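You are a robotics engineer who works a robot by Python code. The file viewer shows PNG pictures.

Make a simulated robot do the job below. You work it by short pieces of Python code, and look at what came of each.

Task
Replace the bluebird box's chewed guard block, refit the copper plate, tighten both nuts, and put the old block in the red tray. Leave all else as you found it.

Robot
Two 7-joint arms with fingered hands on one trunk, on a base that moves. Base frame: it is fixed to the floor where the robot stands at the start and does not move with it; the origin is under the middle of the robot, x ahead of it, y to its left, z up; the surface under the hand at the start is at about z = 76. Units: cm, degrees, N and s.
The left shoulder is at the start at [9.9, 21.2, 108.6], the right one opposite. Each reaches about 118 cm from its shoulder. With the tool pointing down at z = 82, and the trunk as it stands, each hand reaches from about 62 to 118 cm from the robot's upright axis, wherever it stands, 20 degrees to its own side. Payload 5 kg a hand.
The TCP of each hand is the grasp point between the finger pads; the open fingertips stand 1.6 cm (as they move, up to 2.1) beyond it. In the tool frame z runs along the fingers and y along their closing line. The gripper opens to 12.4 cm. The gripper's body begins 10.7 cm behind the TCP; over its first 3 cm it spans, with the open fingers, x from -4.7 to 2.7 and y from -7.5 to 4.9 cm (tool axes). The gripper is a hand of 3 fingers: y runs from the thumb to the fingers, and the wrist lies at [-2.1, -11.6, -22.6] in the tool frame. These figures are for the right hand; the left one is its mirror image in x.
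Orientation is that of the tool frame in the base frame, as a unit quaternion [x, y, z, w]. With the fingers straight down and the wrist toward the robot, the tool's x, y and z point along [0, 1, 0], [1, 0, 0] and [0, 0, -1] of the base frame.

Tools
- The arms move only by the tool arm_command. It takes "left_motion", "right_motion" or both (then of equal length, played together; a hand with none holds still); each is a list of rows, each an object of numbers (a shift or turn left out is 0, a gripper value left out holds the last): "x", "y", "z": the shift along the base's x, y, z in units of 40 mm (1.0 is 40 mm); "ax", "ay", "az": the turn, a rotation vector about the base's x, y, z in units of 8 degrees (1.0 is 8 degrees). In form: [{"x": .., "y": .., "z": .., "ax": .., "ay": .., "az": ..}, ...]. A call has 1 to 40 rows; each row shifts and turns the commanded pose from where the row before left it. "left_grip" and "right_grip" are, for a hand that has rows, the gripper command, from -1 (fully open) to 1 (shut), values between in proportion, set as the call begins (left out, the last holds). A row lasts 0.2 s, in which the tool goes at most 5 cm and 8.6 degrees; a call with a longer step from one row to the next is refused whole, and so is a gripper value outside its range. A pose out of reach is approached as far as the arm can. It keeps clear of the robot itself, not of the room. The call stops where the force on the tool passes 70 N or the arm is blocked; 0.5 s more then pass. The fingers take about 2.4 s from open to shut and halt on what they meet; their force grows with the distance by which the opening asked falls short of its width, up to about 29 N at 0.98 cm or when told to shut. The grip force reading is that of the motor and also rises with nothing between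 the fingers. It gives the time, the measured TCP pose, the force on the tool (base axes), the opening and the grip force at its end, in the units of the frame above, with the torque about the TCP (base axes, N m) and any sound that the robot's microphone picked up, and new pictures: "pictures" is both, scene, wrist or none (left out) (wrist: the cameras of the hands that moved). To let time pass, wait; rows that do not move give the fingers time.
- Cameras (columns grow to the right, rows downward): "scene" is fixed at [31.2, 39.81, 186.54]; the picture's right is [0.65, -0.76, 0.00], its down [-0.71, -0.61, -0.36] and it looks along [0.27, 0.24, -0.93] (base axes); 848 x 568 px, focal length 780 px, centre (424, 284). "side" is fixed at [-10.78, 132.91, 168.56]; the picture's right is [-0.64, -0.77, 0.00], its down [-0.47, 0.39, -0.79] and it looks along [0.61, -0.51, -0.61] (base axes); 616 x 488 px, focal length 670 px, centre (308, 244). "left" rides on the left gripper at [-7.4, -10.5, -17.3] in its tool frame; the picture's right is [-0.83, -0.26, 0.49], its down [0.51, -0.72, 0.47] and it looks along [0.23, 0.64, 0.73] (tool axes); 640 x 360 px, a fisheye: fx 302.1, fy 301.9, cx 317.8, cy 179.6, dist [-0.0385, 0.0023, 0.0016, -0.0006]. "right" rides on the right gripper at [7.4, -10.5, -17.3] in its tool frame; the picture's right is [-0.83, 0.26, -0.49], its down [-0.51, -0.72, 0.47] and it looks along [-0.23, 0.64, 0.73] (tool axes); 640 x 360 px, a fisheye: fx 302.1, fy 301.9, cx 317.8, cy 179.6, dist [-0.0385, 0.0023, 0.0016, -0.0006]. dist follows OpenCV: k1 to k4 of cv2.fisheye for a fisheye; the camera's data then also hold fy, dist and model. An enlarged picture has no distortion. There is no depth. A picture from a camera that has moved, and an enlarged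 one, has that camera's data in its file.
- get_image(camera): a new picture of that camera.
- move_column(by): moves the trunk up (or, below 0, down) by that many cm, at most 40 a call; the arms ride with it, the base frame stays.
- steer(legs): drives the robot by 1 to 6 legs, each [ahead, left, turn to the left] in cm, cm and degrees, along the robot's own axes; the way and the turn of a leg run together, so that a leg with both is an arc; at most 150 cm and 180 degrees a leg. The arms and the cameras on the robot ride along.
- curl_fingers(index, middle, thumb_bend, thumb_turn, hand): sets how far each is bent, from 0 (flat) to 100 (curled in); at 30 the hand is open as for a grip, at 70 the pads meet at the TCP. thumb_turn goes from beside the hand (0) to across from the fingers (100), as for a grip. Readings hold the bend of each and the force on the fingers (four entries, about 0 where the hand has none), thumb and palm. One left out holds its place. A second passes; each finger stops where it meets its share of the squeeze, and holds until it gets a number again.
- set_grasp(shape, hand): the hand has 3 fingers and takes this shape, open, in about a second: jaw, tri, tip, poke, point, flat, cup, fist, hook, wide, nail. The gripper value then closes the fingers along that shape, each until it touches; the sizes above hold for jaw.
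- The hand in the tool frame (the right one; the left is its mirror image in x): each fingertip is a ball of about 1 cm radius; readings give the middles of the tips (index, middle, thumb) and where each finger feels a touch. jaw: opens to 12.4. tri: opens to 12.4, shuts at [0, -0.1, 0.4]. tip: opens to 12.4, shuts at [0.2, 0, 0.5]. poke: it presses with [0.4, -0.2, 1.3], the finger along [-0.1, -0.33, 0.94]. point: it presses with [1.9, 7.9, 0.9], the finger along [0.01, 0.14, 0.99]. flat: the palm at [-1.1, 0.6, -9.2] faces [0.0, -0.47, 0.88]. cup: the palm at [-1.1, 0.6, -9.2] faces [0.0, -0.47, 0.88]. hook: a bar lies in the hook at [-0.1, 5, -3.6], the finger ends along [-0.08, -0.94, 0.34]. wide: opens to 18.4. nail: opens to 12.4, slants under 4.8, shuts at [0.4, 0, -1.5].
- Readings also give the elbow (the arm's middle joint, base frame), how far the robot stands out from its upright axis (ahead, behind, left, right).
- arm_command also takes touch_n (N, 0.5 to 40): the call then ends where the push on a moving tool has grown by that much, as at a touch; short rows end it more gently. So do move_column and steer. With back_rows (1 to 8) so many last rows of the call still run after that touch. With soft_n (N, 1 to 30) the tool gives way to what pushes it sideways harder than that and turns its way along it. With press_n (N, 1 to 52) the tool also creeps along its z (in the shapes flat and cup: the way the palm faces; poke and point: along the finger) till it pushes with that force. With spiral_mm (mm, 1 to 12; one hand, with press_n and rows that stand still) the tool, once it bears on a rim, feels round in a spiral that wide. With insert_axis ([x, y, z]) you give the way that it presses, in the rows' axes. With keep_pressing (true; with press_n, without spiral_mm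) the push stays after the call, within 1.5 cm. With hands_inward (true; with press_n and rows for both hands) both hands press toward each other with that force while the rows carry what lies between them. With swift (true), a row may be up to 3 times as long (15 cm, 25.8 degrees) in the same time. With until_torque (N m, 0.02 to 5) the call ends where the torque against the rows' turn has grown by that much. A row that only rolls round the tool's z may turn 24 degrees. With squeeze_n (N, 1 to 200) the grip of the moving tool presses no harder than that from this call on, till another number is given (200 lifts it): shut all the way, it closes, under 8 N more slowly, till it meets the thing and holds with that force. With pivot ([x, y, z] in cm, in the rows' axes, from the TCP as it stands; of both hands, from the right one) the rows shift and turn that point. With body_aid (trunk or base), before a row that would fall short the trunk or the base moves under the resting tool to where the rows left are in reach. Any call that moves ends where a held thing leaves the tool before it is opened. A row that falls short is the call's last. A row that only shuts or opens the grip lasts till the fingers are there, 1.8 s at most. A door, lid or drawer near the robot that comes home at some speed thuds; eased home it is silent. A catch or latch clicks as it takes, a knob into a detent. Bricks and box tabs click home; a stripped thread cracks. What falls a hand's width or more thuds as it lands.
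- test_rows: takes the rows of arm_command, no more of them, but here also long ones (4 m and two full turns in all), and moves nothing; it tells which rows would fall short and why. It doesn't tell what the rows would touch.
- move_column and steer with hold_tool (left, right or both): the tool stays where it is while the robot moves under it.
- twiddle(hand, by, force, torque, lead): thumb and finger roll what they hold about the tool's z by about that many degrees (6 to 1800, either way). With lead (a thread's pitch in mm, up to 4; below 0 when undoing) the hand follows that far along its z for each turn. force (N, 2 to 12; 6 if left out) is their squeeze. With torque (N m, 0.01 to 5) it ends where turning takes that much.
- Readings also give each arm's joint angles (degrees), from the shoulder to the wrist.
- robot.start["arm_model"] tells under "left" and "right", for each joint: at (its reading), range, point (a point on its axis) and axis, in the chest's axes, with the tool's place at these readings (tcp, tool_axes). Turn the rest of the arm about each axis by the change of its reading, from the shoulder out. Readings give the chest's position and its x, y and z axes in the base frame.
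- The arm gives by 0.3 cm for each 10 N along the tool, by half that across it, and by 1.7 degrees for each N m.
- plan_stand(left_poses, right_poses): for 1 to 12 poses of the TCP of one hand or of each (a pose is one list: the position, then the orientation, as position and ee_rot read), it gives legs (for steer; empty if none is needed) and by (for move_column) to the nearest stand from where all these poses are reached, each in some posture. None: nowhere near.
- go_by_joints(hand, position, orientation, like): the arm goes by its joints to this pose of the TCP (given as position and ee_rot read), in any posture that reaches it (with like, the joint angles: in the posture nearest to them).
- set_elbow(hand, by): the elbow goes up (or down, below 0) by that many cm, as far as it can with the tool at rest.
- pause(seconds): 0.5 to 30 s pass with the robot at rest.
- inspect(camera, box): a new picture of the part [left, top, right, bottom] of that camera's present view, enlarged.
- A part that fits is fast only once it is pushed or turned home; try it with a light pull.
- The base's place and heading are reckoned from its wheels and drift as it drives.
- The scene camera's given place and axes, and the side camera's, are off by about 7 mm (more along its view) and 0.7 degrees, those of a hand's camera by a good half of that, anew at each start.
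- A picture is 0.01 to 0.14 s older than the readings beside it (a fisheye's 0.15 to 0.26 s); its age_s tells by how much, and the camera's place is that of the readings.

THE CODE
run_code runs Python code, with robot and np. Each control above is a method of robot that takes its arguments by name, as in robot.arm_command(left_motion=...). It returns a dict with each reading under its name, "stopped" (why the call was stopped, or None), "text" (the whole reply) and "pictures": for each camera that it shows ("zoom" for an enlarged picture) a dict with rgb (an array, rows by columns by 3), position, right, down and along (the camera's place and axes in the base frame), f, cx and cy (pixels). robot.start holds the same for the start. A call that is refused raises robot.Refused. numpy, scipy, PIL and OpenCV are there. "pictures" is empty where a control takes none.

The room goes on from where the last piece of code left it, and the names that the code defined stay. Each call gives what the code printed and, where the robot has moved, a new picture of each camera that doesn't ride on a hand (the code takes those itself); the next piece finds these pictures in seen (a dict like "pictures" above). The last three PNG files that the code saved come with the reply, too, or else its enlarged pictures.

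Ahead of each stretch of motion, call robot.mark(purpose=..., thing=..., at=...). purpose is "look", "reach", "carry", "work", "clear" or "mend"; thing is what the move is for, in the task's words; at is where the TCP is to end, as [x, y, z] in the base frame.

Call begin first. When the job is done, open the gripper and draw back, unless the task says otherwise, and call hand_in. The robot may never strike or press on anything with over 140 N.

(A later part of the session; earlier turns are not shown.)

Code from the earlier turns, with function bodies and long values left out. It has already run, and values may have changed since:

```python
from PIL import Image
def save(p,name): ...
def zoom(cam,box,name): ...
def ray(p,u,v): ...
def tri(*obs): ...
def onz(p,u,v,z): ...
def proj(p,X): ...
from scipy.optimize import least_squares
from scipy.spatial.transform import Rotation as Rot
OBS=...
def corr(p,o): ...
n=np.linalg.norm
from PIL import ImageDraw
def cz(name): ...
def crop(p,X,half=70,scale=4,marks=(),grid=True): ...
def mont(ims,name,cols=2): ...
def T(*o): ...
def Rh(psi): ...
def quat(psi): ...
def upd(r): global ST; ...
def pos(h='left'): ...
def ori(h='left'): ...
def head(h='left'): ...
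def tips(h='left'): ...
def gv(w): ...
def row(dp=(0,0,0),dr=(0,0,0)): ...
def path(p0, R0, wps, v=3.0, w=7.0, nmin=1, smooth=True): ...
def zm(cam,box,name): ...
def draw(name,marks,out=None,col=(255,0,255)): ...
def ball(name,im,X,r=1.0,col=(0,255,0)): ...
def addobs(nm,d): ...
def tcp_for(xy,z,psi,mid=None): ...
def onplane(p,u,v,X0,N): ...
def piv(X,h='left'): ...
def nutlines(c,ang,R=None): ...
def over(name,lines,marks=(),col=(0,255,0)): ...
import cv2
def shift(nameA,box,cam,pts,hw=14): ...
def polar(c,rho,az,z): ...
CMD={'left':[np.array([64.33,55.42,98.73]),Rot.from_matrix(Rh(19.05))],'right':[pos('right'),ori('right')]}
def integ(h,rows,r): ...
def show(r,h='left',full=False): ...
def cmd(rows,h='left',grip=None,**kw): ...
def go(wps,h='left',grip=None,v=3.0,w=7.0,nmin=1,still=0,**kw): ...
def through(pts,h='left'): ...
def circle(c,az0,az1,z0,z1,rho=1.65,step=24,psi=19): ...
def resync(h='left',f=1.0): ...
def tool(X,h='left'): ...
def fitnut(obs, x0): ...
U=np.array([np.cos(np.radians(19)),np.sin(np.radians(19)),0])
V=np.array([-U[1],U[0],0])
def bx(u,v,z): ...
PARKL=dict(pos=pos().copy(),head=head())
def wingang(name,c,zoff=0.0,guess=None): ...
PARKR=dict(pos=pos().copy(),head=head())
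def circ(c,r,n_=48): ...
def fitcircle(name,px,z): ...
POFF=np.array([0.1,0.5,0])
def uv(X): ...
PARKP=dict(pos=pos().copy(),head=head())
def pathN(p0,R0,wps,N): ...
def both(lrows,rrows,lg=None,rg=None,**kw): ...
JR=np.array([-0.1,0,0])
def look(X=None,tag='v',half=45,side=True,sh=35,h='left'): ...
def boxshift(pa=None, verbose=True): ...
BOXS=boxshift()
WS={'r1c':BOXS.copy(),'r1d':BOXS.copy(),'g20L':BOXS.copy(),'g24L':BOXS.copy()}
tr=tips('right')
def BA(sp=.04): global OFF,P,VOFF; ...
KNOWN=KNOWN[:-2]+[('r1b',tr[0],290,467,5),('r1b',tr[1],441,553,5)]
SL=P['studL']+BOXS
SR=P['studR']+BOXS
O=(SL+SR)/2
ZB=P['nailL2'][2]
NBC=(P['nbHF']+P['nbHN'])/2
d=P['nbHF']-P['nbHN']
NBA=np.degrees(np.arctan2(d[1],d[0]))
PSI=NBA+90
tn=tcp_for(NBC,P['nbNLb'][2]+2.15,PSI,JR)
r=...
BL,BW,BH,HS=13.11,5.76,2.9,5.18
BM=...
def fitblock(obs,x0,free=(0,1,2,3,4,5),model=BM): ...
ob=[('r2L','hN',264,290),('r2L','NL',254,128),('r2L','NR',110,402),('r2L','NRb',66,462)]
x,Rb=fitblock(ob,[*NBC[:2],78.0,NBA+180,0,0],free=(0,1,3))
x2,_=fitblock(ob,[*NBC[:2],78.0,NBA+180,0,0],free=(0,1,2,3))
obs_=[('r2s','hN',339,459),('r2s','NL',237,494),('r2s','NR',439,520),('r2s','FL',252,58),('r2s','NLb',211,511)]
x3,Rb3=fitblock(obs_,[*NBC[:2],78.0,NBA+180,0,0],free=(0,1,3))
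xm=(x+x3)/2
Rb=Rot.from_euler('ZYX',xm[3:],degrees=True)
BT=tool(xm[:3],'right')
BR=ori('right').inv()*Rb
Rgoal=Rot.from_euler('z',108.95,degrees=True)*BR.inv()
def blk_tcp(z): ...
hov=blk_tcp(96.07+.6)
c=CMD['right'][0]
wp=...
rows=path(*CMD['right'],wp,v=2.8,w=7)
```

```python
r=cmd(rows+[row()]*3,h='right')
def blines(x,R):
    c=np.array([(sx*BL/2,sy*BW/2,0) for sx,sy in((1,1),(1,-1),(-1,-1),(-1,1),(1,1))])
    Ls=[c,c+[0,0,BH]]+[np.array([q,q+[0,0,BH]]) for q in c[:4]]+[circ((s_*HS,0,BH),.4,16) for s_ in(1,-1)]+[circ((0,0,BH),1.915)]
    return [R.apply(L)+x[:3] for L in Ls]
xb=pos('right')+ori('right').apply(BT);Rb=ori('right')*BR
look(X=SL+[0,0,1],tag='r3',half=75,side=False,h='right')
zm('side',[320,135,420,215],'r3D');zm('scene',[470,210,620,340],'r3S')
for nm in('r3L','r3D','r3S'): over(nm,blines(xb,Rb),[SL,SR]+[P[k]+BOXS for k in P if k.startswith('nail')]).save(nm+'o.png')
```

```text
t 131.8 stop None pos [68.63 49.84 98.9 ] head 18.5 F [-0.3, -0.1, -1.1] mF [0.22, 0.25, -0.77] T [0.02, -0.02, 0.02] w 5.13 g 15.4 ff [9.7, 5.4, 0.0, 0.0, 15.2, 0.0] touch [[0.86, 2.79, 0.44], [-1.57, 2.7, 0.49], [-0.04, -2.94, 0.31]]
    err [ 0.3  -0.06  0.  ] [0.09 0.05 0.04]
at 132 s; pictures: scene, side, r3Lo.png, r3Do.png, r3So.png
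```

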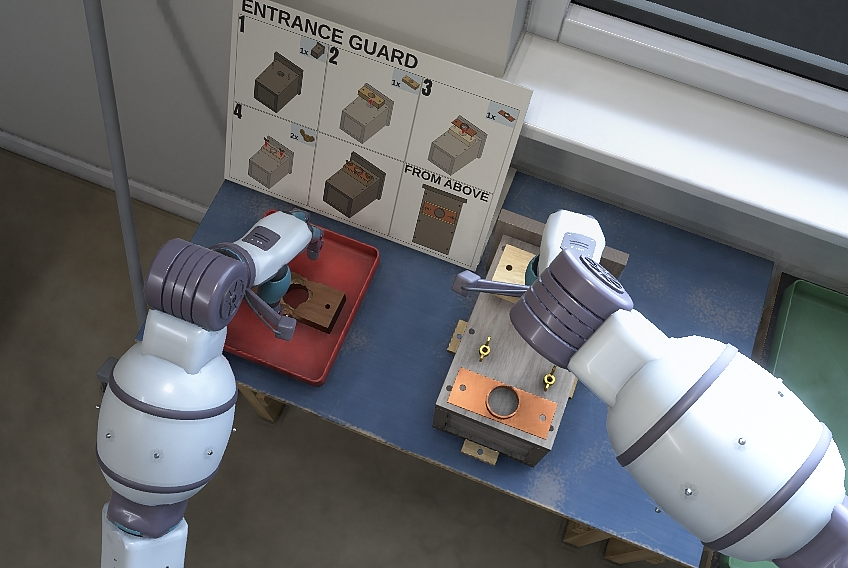

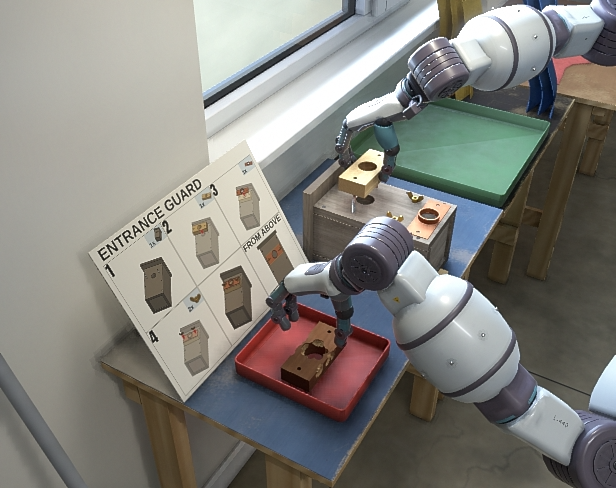

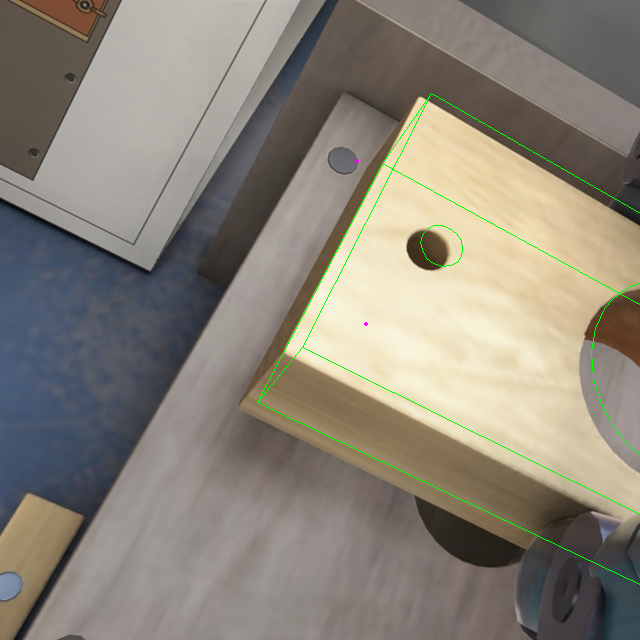

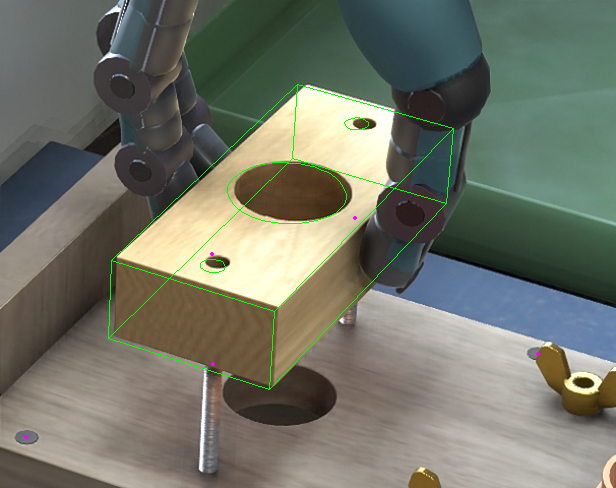

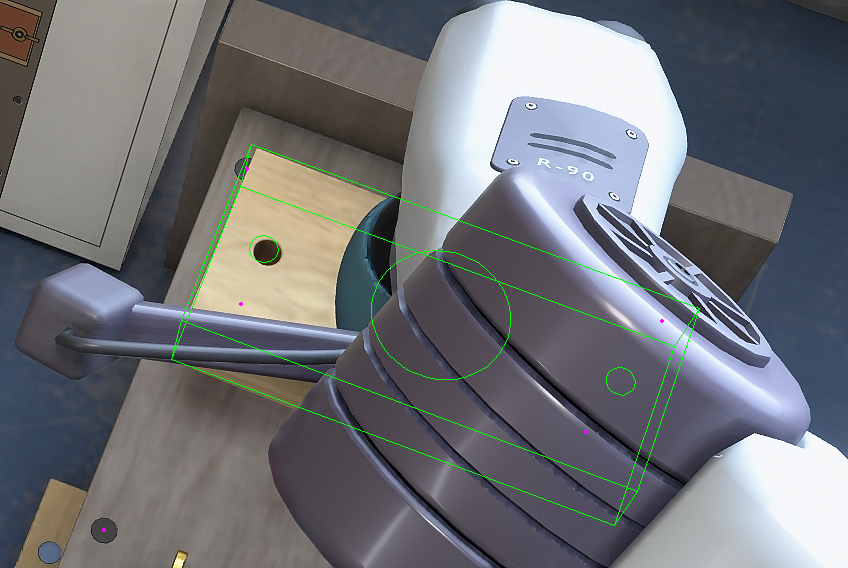

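```python
def crops(nm,pts,half=22,scale=7,cols=4,out='a.png'):
    p=cz(nm);ims=[]
    for u,v in pts:
        u0,v0=int(u-half),int(v-half)
        im=Image.fromarray(np.asarray(p['rgb']).astype(np.uint8)).crop((u0,v0,u0+2*half,v0+2*half)).resize((2*half*scale,)*2,Image.BICUBIC);d=ImageDraw.Draw(im)
        for uu in range((u0//10+1)*10,u0+2*half,10):
            x=(uu-u0+.5)*scale; d.line([(x,0),(x,8)],fill=(0,255,0)); d.text((x+2,8),str(uu),fill=(0,255,0))
        for vv in range((v0//10+1)*10,v0+2*half,10):
            y=(vv-v0+.5)*scale; d.line([(0,y),(8,y)],fill=(0,255,0)); d.text((10,y-5),str(vv),fill=(0,255,0))
        x=(u-u0+.5)*scale;y=(v-v0+.5)*scale;d.ellipse([x-2,y-2,x+2,y+2],fill=(255,0,0))
        ims.append(im)
    mont(ims,out,cols)
crops('r3D',[(116,259),(279,307),(274,386),(113,334),(217,262),(364,123),(304,85),(208,467)],out='a.png')
crops('r3S',[(267,252),(254,147),(104,530)],out='b.png',cols=3)
crops('r3L',[(428,249),(420,97),(284,352),(240,409),(342,160),(8,586)],out='c.png',half=28,scale=6,cols=3)
```

```text
at 132 s; pictures: a.png, b.png, c.png
```

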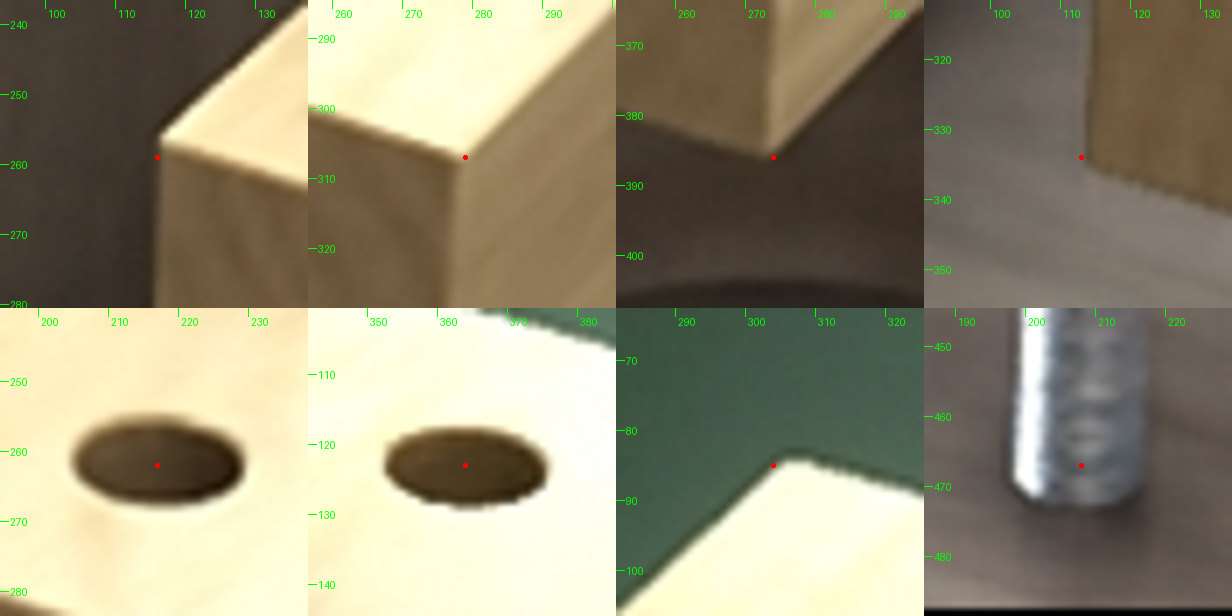

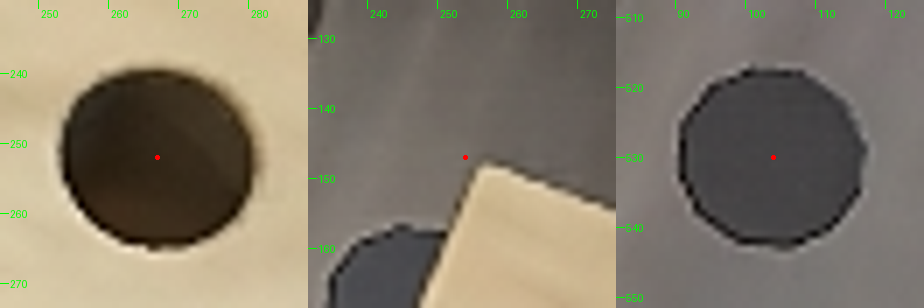

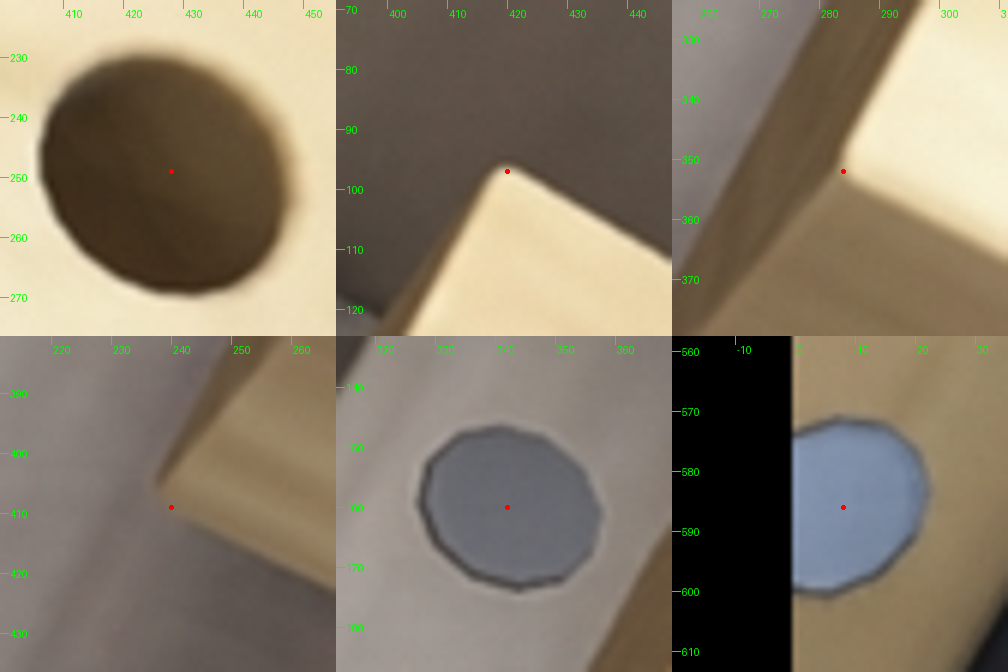

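```python
ob=[('r3D','NL',116,256.3),('r3D','NR',278,307.5),('r3D','NRb',273,386),('r3D','NLb',113.5,334.8),('r3D','hN',217,261.6),('r3D','hF',364,123.2),('r3D','FL',305.5,83.3),('r3S','hN',267,252),('r3S','NL',256,147.3)]
x,Rb=fitblock(ob,[*xb,109,0,0]);print(x)
xl,Rbl=fitblock(ob,[*xb,109,0,0],free=(0,1,2,3));print(xl)
xh,Rh_=fitblock([('r3L','hN',427.2,249.6),('r3L','NL',419,95),('r3L','NR',283,352),('r3L','NRb',237,406)],[*xb,109,0,0]);print('hand cam',xh, tool(xh[:3],'right'))
# stud tips by the same two cameras
sl,e1=tri((cz('A2'),240,216),(cz('C2'),213.5,273));sr,e2=tri((cz('A2'),586,344.5),(cz('C2'),355.5,127.5));print(sl,e1,sr,e2,SL,SR)
for x_,R_ in((x,Rb),(xl,Rbl)):
    for k,s_ in(((HS,0,0),sl),((-HS,0,0),sr)):
        d=R_.apply(k)+x_[:3]-s_;print('hole-stud u,v,z',np.array([d@U,d@V,d[2]]))
```

```text
res [-0.06  0.3   0.36 -0.06  0.37  0.02 -0.29 -0.37  0.12  0.55  0.06 -0.24  0.08  0.24 -0.04 -0.27  0.19 -0.38]
[ 68.38  49.56  96.74 108.35  -0.44   0.22]
  res [-0.2   0.84  0.09  1.15  0.12  0.76 -0.39 -0.27 -0.04  1.14  0.26 -1.72  0.36 -1.82 -0.02 -0.07  0.29 -0.16]
[ 68.4   49.54  96.76 108.3    0.     0.  ]
  res [-0.38 -0.23  0.26  0.03  0.14  0.09 -0.02  0.1 ]
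hand cam [ 68.15  49.87  96.63 108.6   -1.06  -0.  ] [ 0.18 -0.44  2.27]
[66.49 54.67 96.07] [0.0, 0.0] [69.88 44.85 96.05] [0.0, 0.0] [66.52 54.65 96.05] [69.87 44.86 96.09]
hole-stud u,v,z [ 0.19 -0.27  0.71]
hole-stud u,v,z [ 0.06 -0.24  0.65]
hole-stud u,v,z [ 0.2  -0.29  0.69]
hole-stud u,v,z [ 0.06 -0.26  0.71]
at 132 s; pictures: none, as the robot has not moved
```

```python
SL=sl;SR=sr;O=(SL+SR)/2
def blob(nm,X,rad=22,dark=True):
    p=cz(nm);q=proj(p,X);u0,v0=int(q[0]),int(q[1])
    g=cv2.cvtColor(np.asarray(p['rgb']).astype(np.uint8),cv2.COLOR_RGB2GRAY).astype(float)[v0-rad:v0+rad+1,u0-rad:u0+rad+1]
    th=(np.percentile(g,8)+np.percentile(g,70))/2
    m=(g<th if dark else g>th).astype(np.uint8);k,lab,st,ce=cv2.connectedComponentsWithStats(m)
    i=min(range(1,k),key=lambda i:n(ce[i]-rad)+(1e3 if st[i,4]<60 else 0))
    return ce[i][0]+u0-rad,ce[i][1]+v0-rad,st[i,4]
x_prev,R_prev,p_prev,o_prev=x.copy(),Rb,pos('right'),ori('right')
def measure_block(tag):
    Rg=ori('right')*o_prev.inv()*R_prev;xg=pos('right')+(ori('right')*o_prev.inv()).apply(x_prev[:3]-p_prev)
    zm('side',[320,135,420,215],tag+'D');zm('scene',[470,210,620,340],tag+'S')
    ob=[]
    for nm,k in((tag+'D','hN'),(tag+'D','hF'),(tag+'S','hN')):
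        u,v,a=blob(nm,Rg.apply(BM[k])+xg);ob.append((nm,k,u,v));print(nm,k,round(u,1),round(v,1),a)
    e=Rg.as_euler('ZYX',degrees=True)
    x,R=fitblock(ob,[*xg,*e],free=(0,1,2,3));out=[]
    for k,s_ in(((HS,0,0),SL),((-HS,0,0),SR)):
        d=R.apply(k)+x[:3]-s_;out.append([d@U,d@V,d[2]]);print('hole-stud u,v,z',np.array(out[-1]))
    return np.array(out)
measure_block('r3x')
r=cmd([row(dp=(-.13*U+.255*V)/2+[0,0,-.22],dr=(0,0,.33))]*2+[row()]*2,h='right')
E=measure_block('r4')
```

```text
r3xD hN 217.3 261.6 247
r3xD hF 364.1 123.3 214
r3xS hN 267.1 252.1 572
  res [ 0.08  0.5   0.11 -0.39  0.06 -0.19]
hole-stud u,v,z [ 0.18 -0.28  0.71]
hole-stud u,v,z [ 0.05 -0.25  0.65]
t 132.6 stop None pos [68.32 50.09 98.68] head 19.0 F [0.0, 0.7, -1.0] mF [-0.06, 0.26, -1.06] T [0.0, 0.01, 0.0] w 5.09 g 16.1 ff [9.9, 5.3, 0.0, 0.0, 15.2, 0.0] touch [[0.72, 2.71, 0.5], [-1.58, 2.74, 0.44], [0.1, -3.05, 0.37]]
    err [ 0.2  -0.01  0.22] [ 0.09  0.05 -0.14]
r4D hN 216.1 278.3 252
r4D hF 363.6 137.0 215
r4S hN 255.2 259.0 568
  res [ 0.68 -0.5  -0.23  0.79  0.06 -0.46]
hole-stud u,v,z [ 0.05 -0.02  0.31]
hole-stud u,v,z [-0.07  0.    0.25]
at 133 s; pictures: scene, side, r3xS.png, r4D.png, r4S.png
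```

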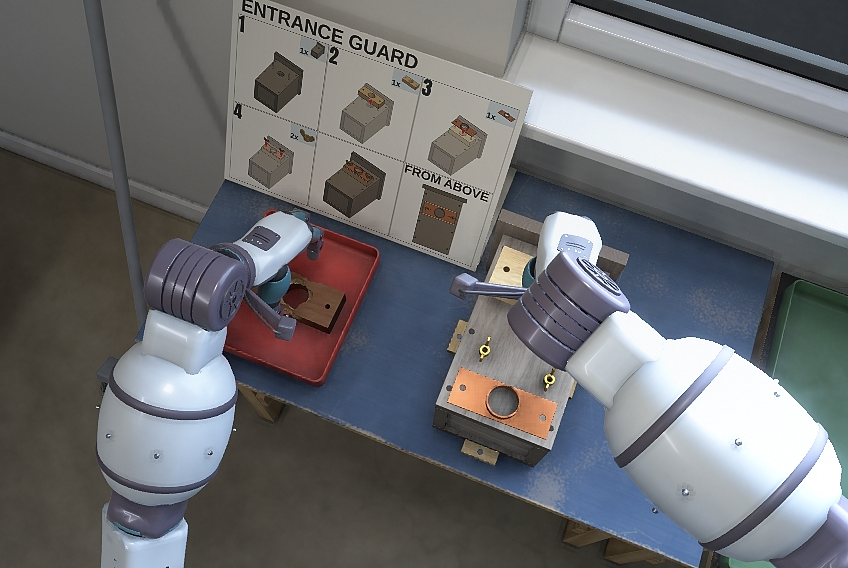

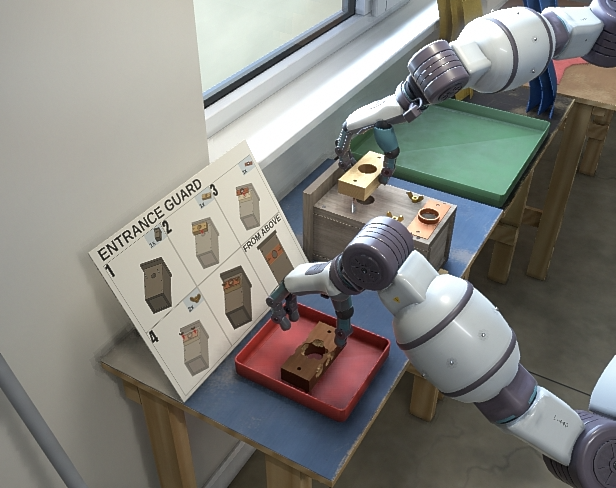

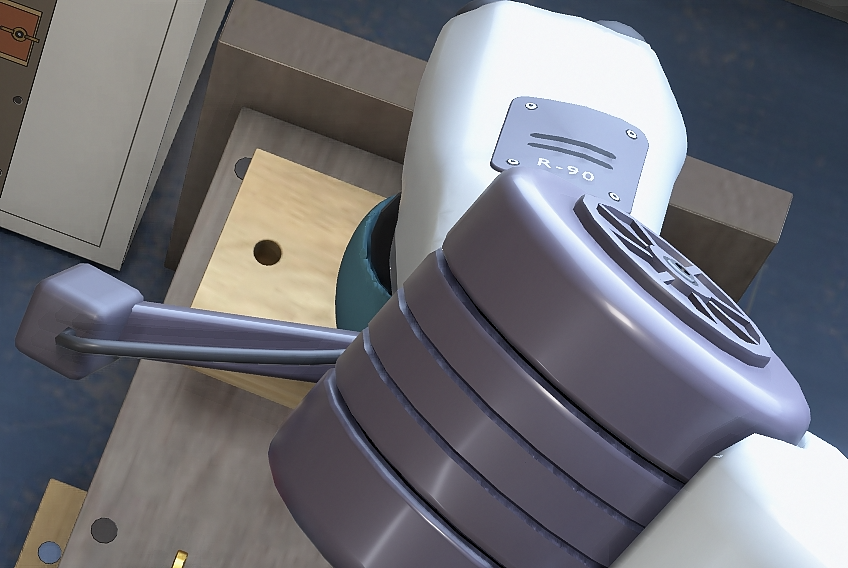

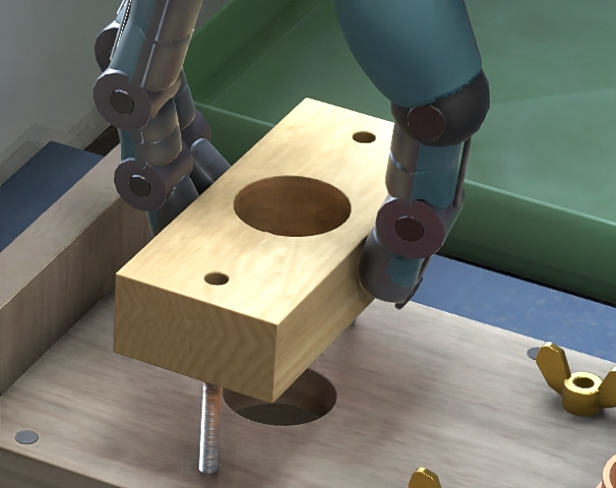

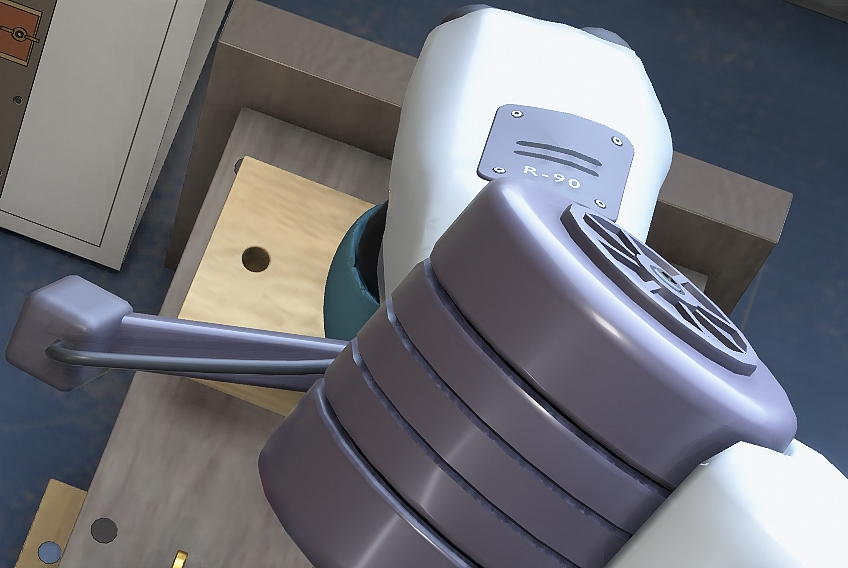

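```python
r=cmd([row(dp=(0,0,-.1),dr=(0,0,.25))]*2+[row(dp=(0,0,-.15))]*4+[row(dp=(0,0,-.4))]*8+[row(dp=(0,0,-.15))]*6,h='right',touch_n=5)
zm('side',[320,135,420,215],'r5D');zm('scene',[470,210,620,340],'r5S')
```

```text
t 137.0 stop stopped in row 19 (right hand): the force on the tool changed by as much as was asked; the commanded pose now lies on the row's line, as far along as the tool got pos [68.28 49.92 94.22] head 19.3 F [0.1, 0.8, 1.1] mF None T [-0.02, -0.04, -0.03] w 5.09 g 16.2 ff [10.2, 5.8, 0.0, 0.0, 15.6, 0.1] touch [[0.74, 2.67, 0.48], [-1.62, 2.74, 0.49], [0.03, -3.05, 0.21]]
    ["stopped in row 19 (right hand): the force on the tool changed by as much as was asked; the commanded pose now lies on the row's line, as far along as the tool got"]
at 137 s; pictures: scene, side, r5D.png, r5S.png
```

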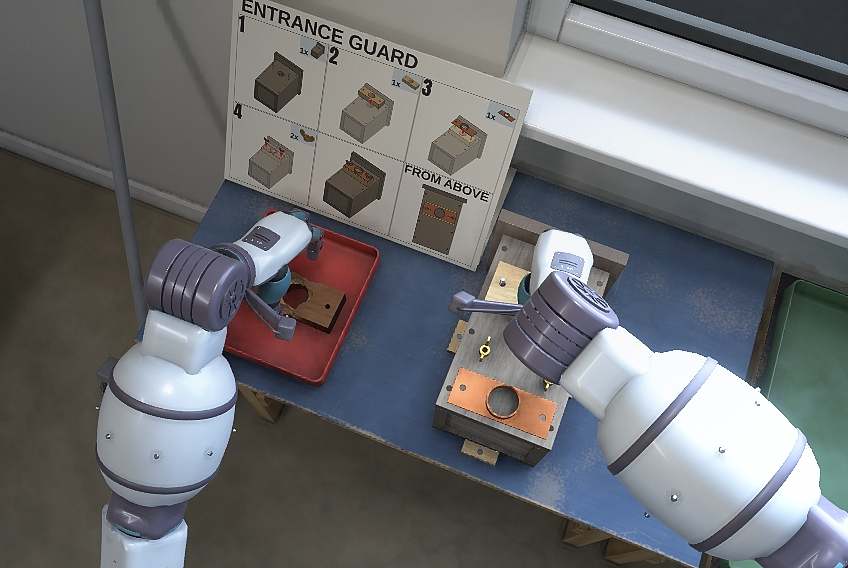

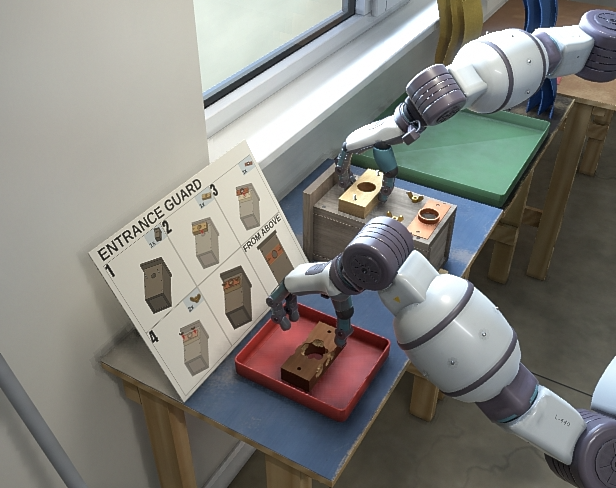

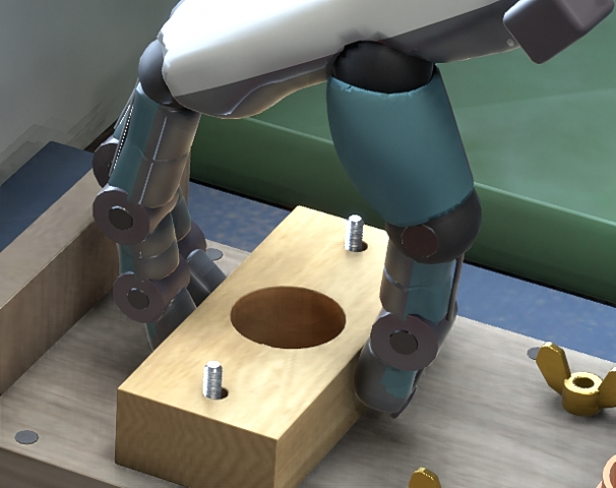

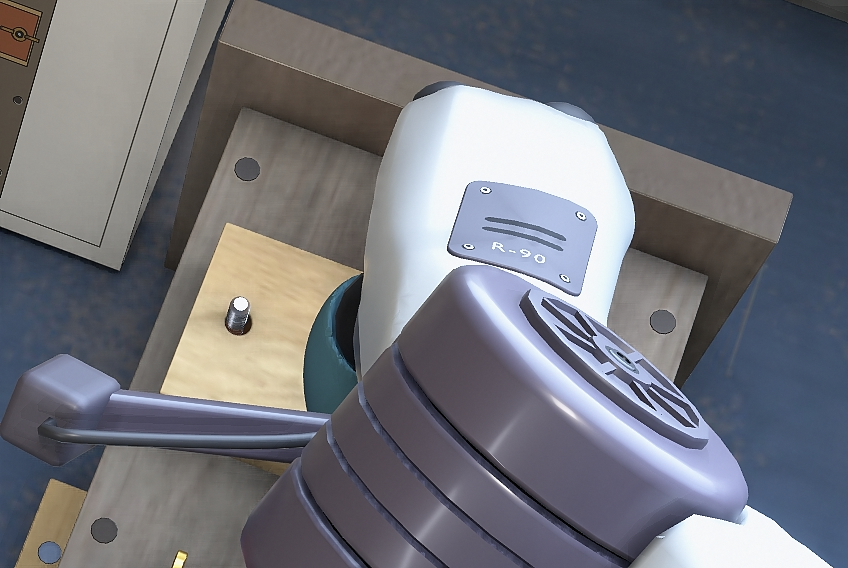

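```python
robot.mark(purpose='clear',thing='new guard block',at=[68,14,110])
r=cmd([row()]*2,h='right',grip=gv(7.3))
c=CMD['right'][0]
r=go([(c+[0,0,5],19),(c+[0,-4,9],20),((68,14,110),25)],h='right',v=3.8)
zm('scene',[470,230,620,360],'A3');zm('scene',[425,330,585,450],'A4')
print(boxshift())
```

```text
t 138.6 stop None pos [68.28 49.91 94.2 ] head 19.4 F [-0.1, 0.4, -0.1] mF [0.14, 0.51, 0.49] T [0.01, -0.01, -0.01] w 7.21 g 0.0 ff [0.0, 0.0, 0.0, 0.0, 0.0, 0.0] touch None
    err [ 0.   -0.01 -0.02] [-0.09  0.07  0.09]
t 141.7 stop None pos [ 67.91  14.06 109.94] head 25.2 F [-0.2, 0.2, -0.3] mF None T [0.02, -0.01, 0.01] w 7.21 g 0.1 ff [0.0, 0.0, 0.1, 0.1, 0.0, 0.0] touch None
    err [-0.09  0.06 -0.06] [-0.29  0.18  0.16]
scene nailFL [-0.042, -0.115] 0.89
scene nailFR [-0.053, -0.121] 0.84
scene nailL2 [-0.047, -0.113] 0.89
side nailFL [-0.038, -0.119] 0.95
side nailFR [-0.046, -0.124] 0.96
[-0.05 -0.12  0.  ]
at 142 s; pictures: scene, side, A3.png, A4.png
```

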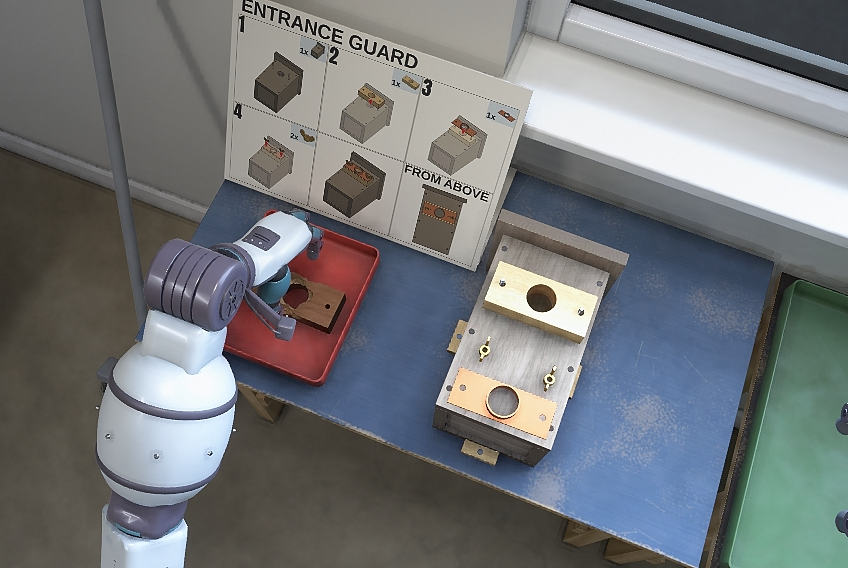

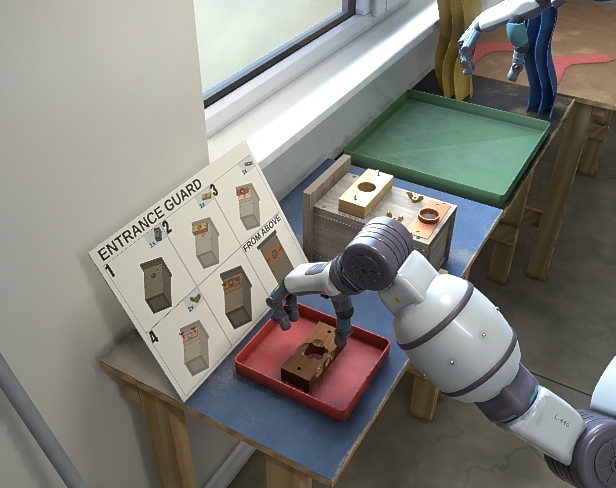

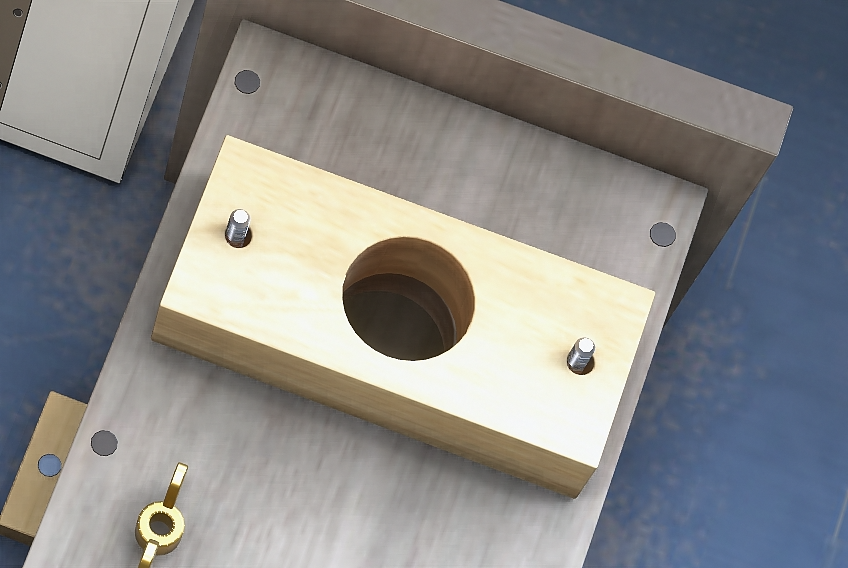

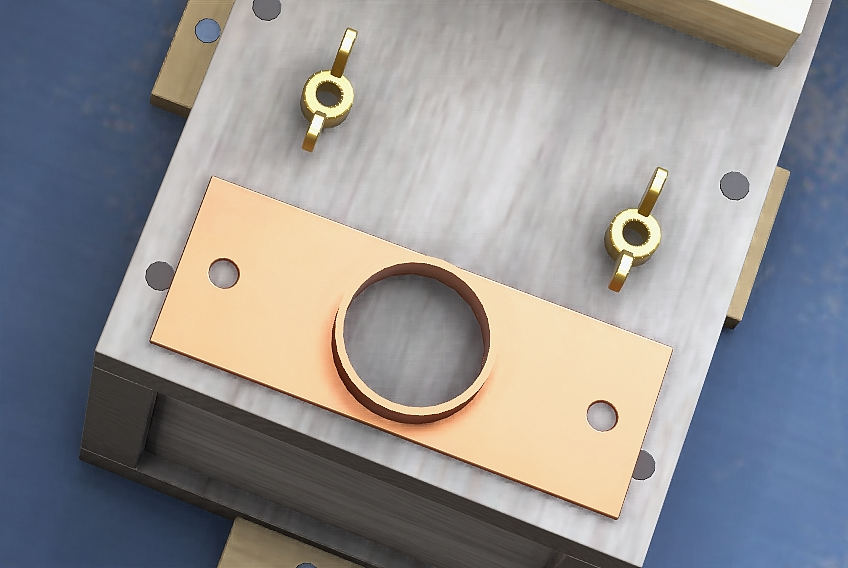

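```python
p=cz('A4')
hl=onz(p,224,273,ZB+.15);hr=onz(p,602,416,ZB+.15);PC=(hl+hr)/2;d=hl-hr;PA=np.degrees(np.arctan2(d[1],d[0]))-90
print('plate',PC,PA,n(d),'hole d',n(onz(p,208.5,273,ZB+.15)-onz(p,239.5,273,ZB+.15)),'was',PARKP['pos']+Rh(19.5)@POFF)
cs=[onz(p,u,v,ZB+.15) for u,v in((212,177),(672,349),(617,518),(150,342))];print([n(cs[i]-cs[(i+1)%4]).round(2) for i in range(4)])
NL_=onz(p,329,94,ZB+.93);d=onz(p,351,34,ZB+2)-onz(p,310,139,ZB+2);print('nutL',NL_,np.degrees(np.arctan2(d[1],d[0])),PARKL)
NR_=onz(p,635,233,ZB+.93);d=onz(p,661,172,ZB+2)-onz(p,618,280,ZB+2);print('nutR',NR_,np.degrees(np.arctan2(d[1],d[0])),PARKR)
t=tcp_for(PC,93.83,PA,np.array([0.05,0,0]))
robot.mark(purpose='reach',thing='copper plate',at=list(t))
r=robot.set_grasp(shape='tip',hand='left');show(r);resync()
c=CMD['left'][0]
r=go([(c+[0,-3,6],19),(bx(-12,17,98),19),(t+[0,2,4.3],PA),(t+[0,0,3],PA),(t+[0,0,1.4],PA)],v=3.2,grip=gv(5.1),still=2)
look(X=PC+[0,0,1],tag='p1',half=80,sh=35)
over('p1L',[circ([*PC[:2],ZB+1.3],1.99)],[hl,hr]).save('p1L.png')
```

```text
plate [55.22 45.19 92.16] 19.731265827327732 10.364619429611889 hole d 0.8093201321453037 was [55.29 45.08 93.78]
[np.float64(12.7), np.float64(4.69), np.float64(12.69), np.float64(4.73)]
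nutL [58.82 50.97 92.94] 18.803183778988988 {'pos': array([58.73, 51.16, 93.86]), 'head': np.float64(18.964658451819467)}
nutR [61.13 42.58 92.94] 16.629348047836004 {'pos': array([61.16, 42.83, 93.76]), 'head': np.float64(18.551693940774108)}
t 142.6 stop None pos [50.92 78.35 86.45] head 18.8 F [0.3, -0.1, 0.5] mF None T [-0.05, -0.01, 0.01] w 11.84 g 0.1 ff [0.0, 0.0, 0.0, 0.0, 0.1, 0.1] touch None
t 146.1 stop None pos [55.23 45.06 95.26] head 19.4 F [-0.2, 0.2, 0.6] mF [0.02, 0.04, -0.17] T [0.04, 0.0, 0.01] w 5.23 g 0.1 ff [0.0, 0.0, 0.1, 0.1, 0.0, 0.0] touch None
    err [-0.01 -0.08  0.03] [ 0.06 -0.32 -0.35]
at 146 s; pictures: scene, side, p1D.png, p1L.png
```

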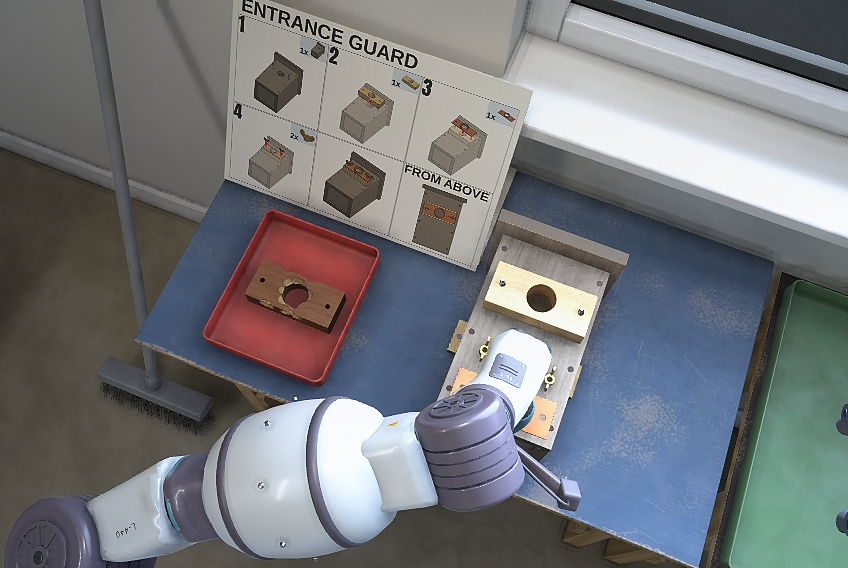

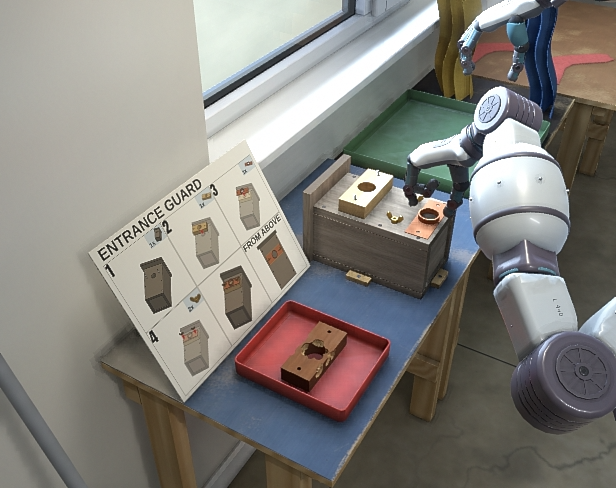

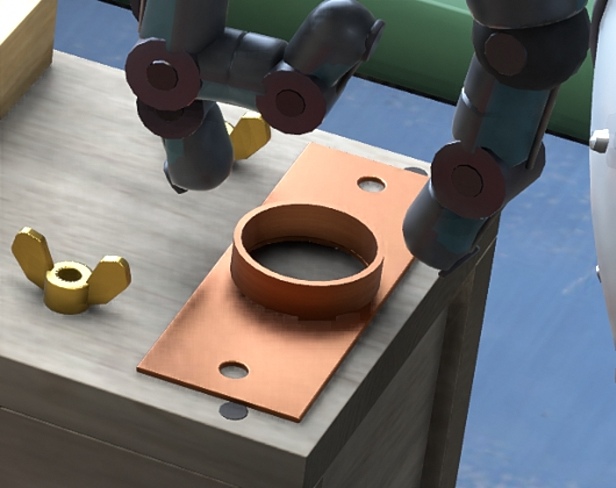

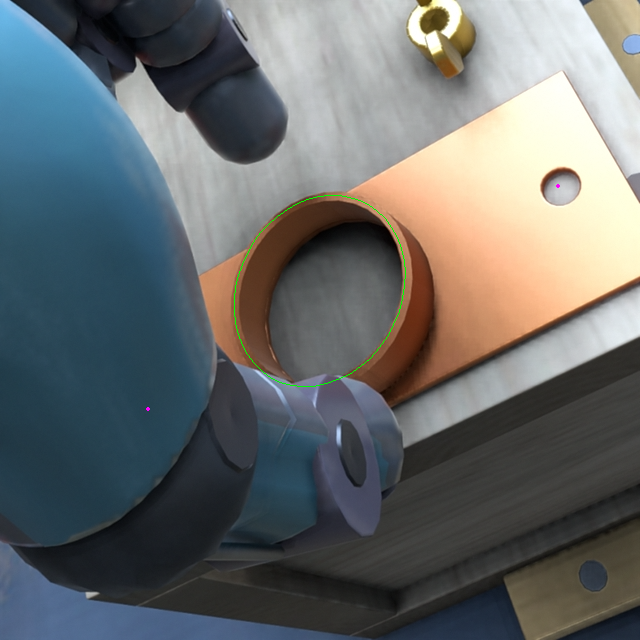

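```python
r=go([(t+[0,0,-.03],PA)],v=.6)
r=cmd([row()]*2,grip=1,squeeze_n=11)
print(r['left_fingertips'])
look(X=PC+[0,0,1],tag='p2',half=80,sh=35)
over('p2L',[circ([*PC[:2],ZB+1.3],1.99)],[hl,hr]).save('p2L.png')
```

```text
t 147.1 stop None pos [55.17 45.1  93.88] head 20.0 F [0.8, 0.3, -0.1] mF None T [0.0, -0.03, -0.01] w 5.23 g 0.0 ff [0.1, 0.0, 0.1, 0.0, 0.0, 0.0] touch None
    err [-0.07 -0.04  0.08] [ 0.03 -0.16  0.22]
t 148.8 stop None pos [55.16 45.1  93.9 ] head 20.0 F [0.3, -1.0, 1.5] mF [0.1, -0.08, 0.08] T [-0.01, 0.01, -0.01] w 3.68 g 10.2 ff [8.1, 0.0, 0.0, 0.1, 8.4, 0.0] touch [[0.1, 2.09, 0.62], None, [0.21, -2.01, 0.64]]
    err [-0.08 -0.04  0.1 ] [ 0.03 -0.16  0.22]
[[-0.07, 2.77, 0.47], [1.32, -0.42, -6.63], [-0.01, -2.94, 0.42]]
at 149 s; pictures: scene, side, p2D.png, p2L.png
```

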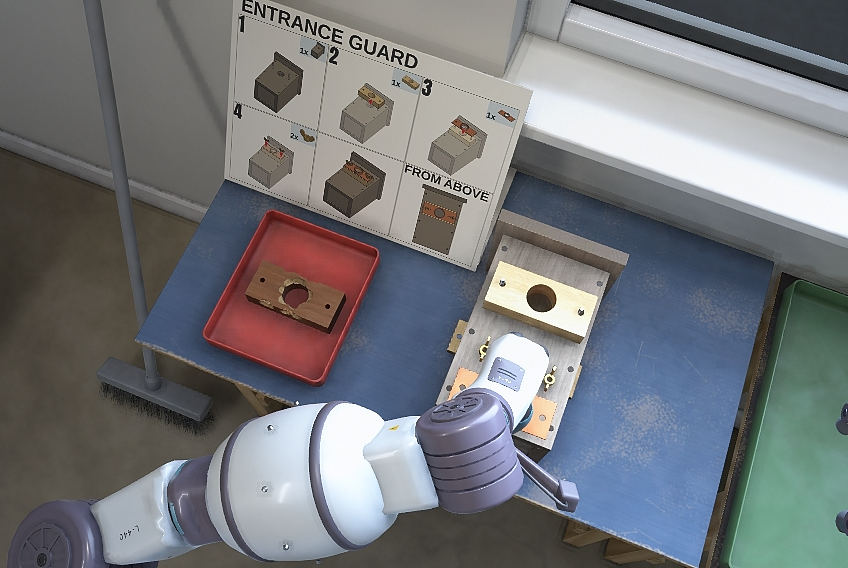

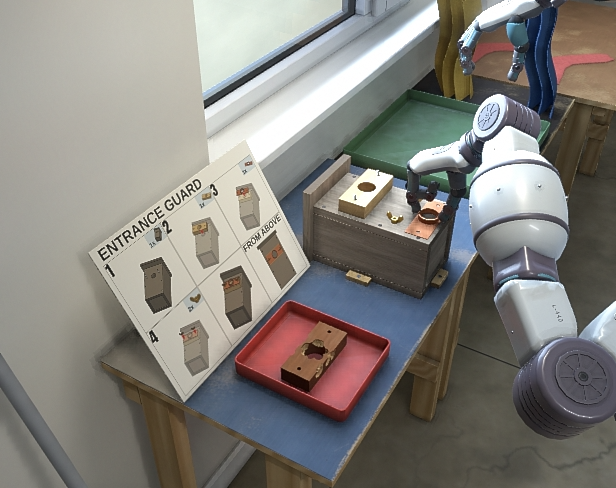

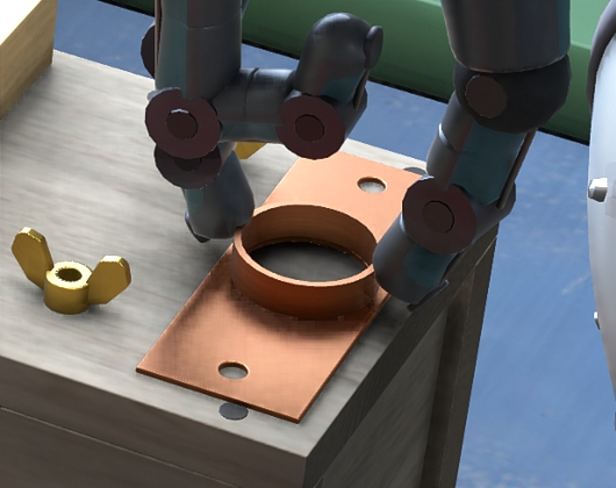

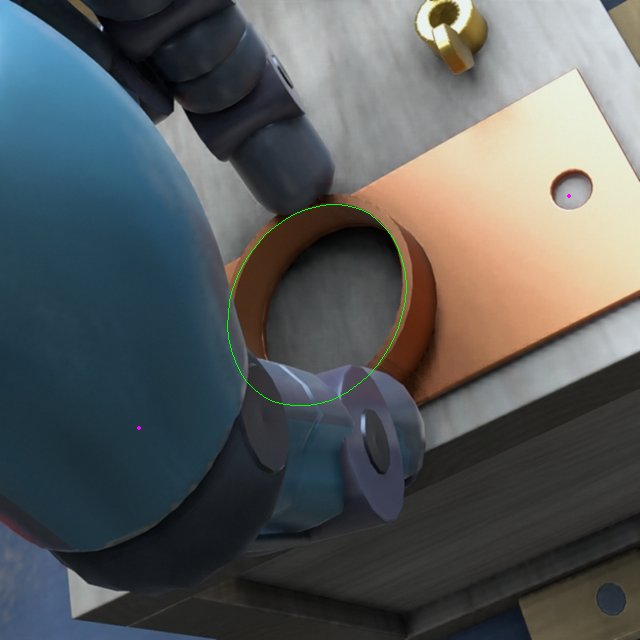

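```python
PT=tool([*PC[:2],ZB]);PRt=ori().inv()*Rot.from_euler('z',PA+90,degrees=True);print(PT)
Rg=Rot.from_euler('z',109.05,degrees=True)*PRt.inv()
hov=np.array([O[0],O[1],96.07+.5])-Rg.apply(PT)
robot.mark(purpose='carry',thing='copper plate',at=list(hov-[0,0,1.6]))
c=CMD['left'][0]
r=go([(c+[0,0,1],PA),(c+[.3,.1,3.6],PA),(c+[3,1,5.2],PA),(hov+[-1,-.3,.6],Rg),(hov,Rg)],v=2.0,still=3)
PL,PW,PH=12.7,4.7,.15
PM=dict(hL=(HS,0,PH),hR=(-HS,0,PH),NL=(PL/2,PW/2,PH),FL=(PL/2,-PW/2,PH),NR=(-PL/2,PW/2,PH),FR=(-PL/2,-PW/2,PH))
def plines(x,R):
    c=np.array([(sx*PL/2,sy*PW/2,PH) for sx,sy in((1,1),(1,-1),(-1,-1),(-1,1),(1,1))])
    return [R.apply(L)+x[:3] for L in [c]+[circ((s_*HS,0,PH),.4,16) for s_ in(1,-1)]]
xp=pos()+ori().apply(PT);Rp=ori()*PRt
look(X=SR+[-1,1,.5],tag='p3',half=70,side=False)
zm('side',[320,140,420,220],'p3D');zm('scene',[470,220,620,350],'p3S')
for nm in('p3L','p3D','p3S'): over(nm,[],[SL,SR]+[Rp.apply(v_)+xp for v_ in PM.values()]).save(nm+'o.png')
```

```text
[0.06 0.08 1.89]
t 151.6 stop None pos [68.07 49.68 98.45] head 19.4 F [0.7, -0.4, -1.5] mF [0.2, -0.13, -0.89] T [0.03, 0.0, 0.02] w 2.77 g 10.9 ff [7.5, 0.1, 0.0, 0.1, 8.2, 0.0] touch [[0.04, 1.41, 0.62], None, [0.3, -2.68, 1.46]]
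    err [-0.05  0.   -0.01] [-0.1  -0.35  0.11]
at 152 s; pictures: scene, side, p3Lo.png, p3Do.png, p3So.png
```

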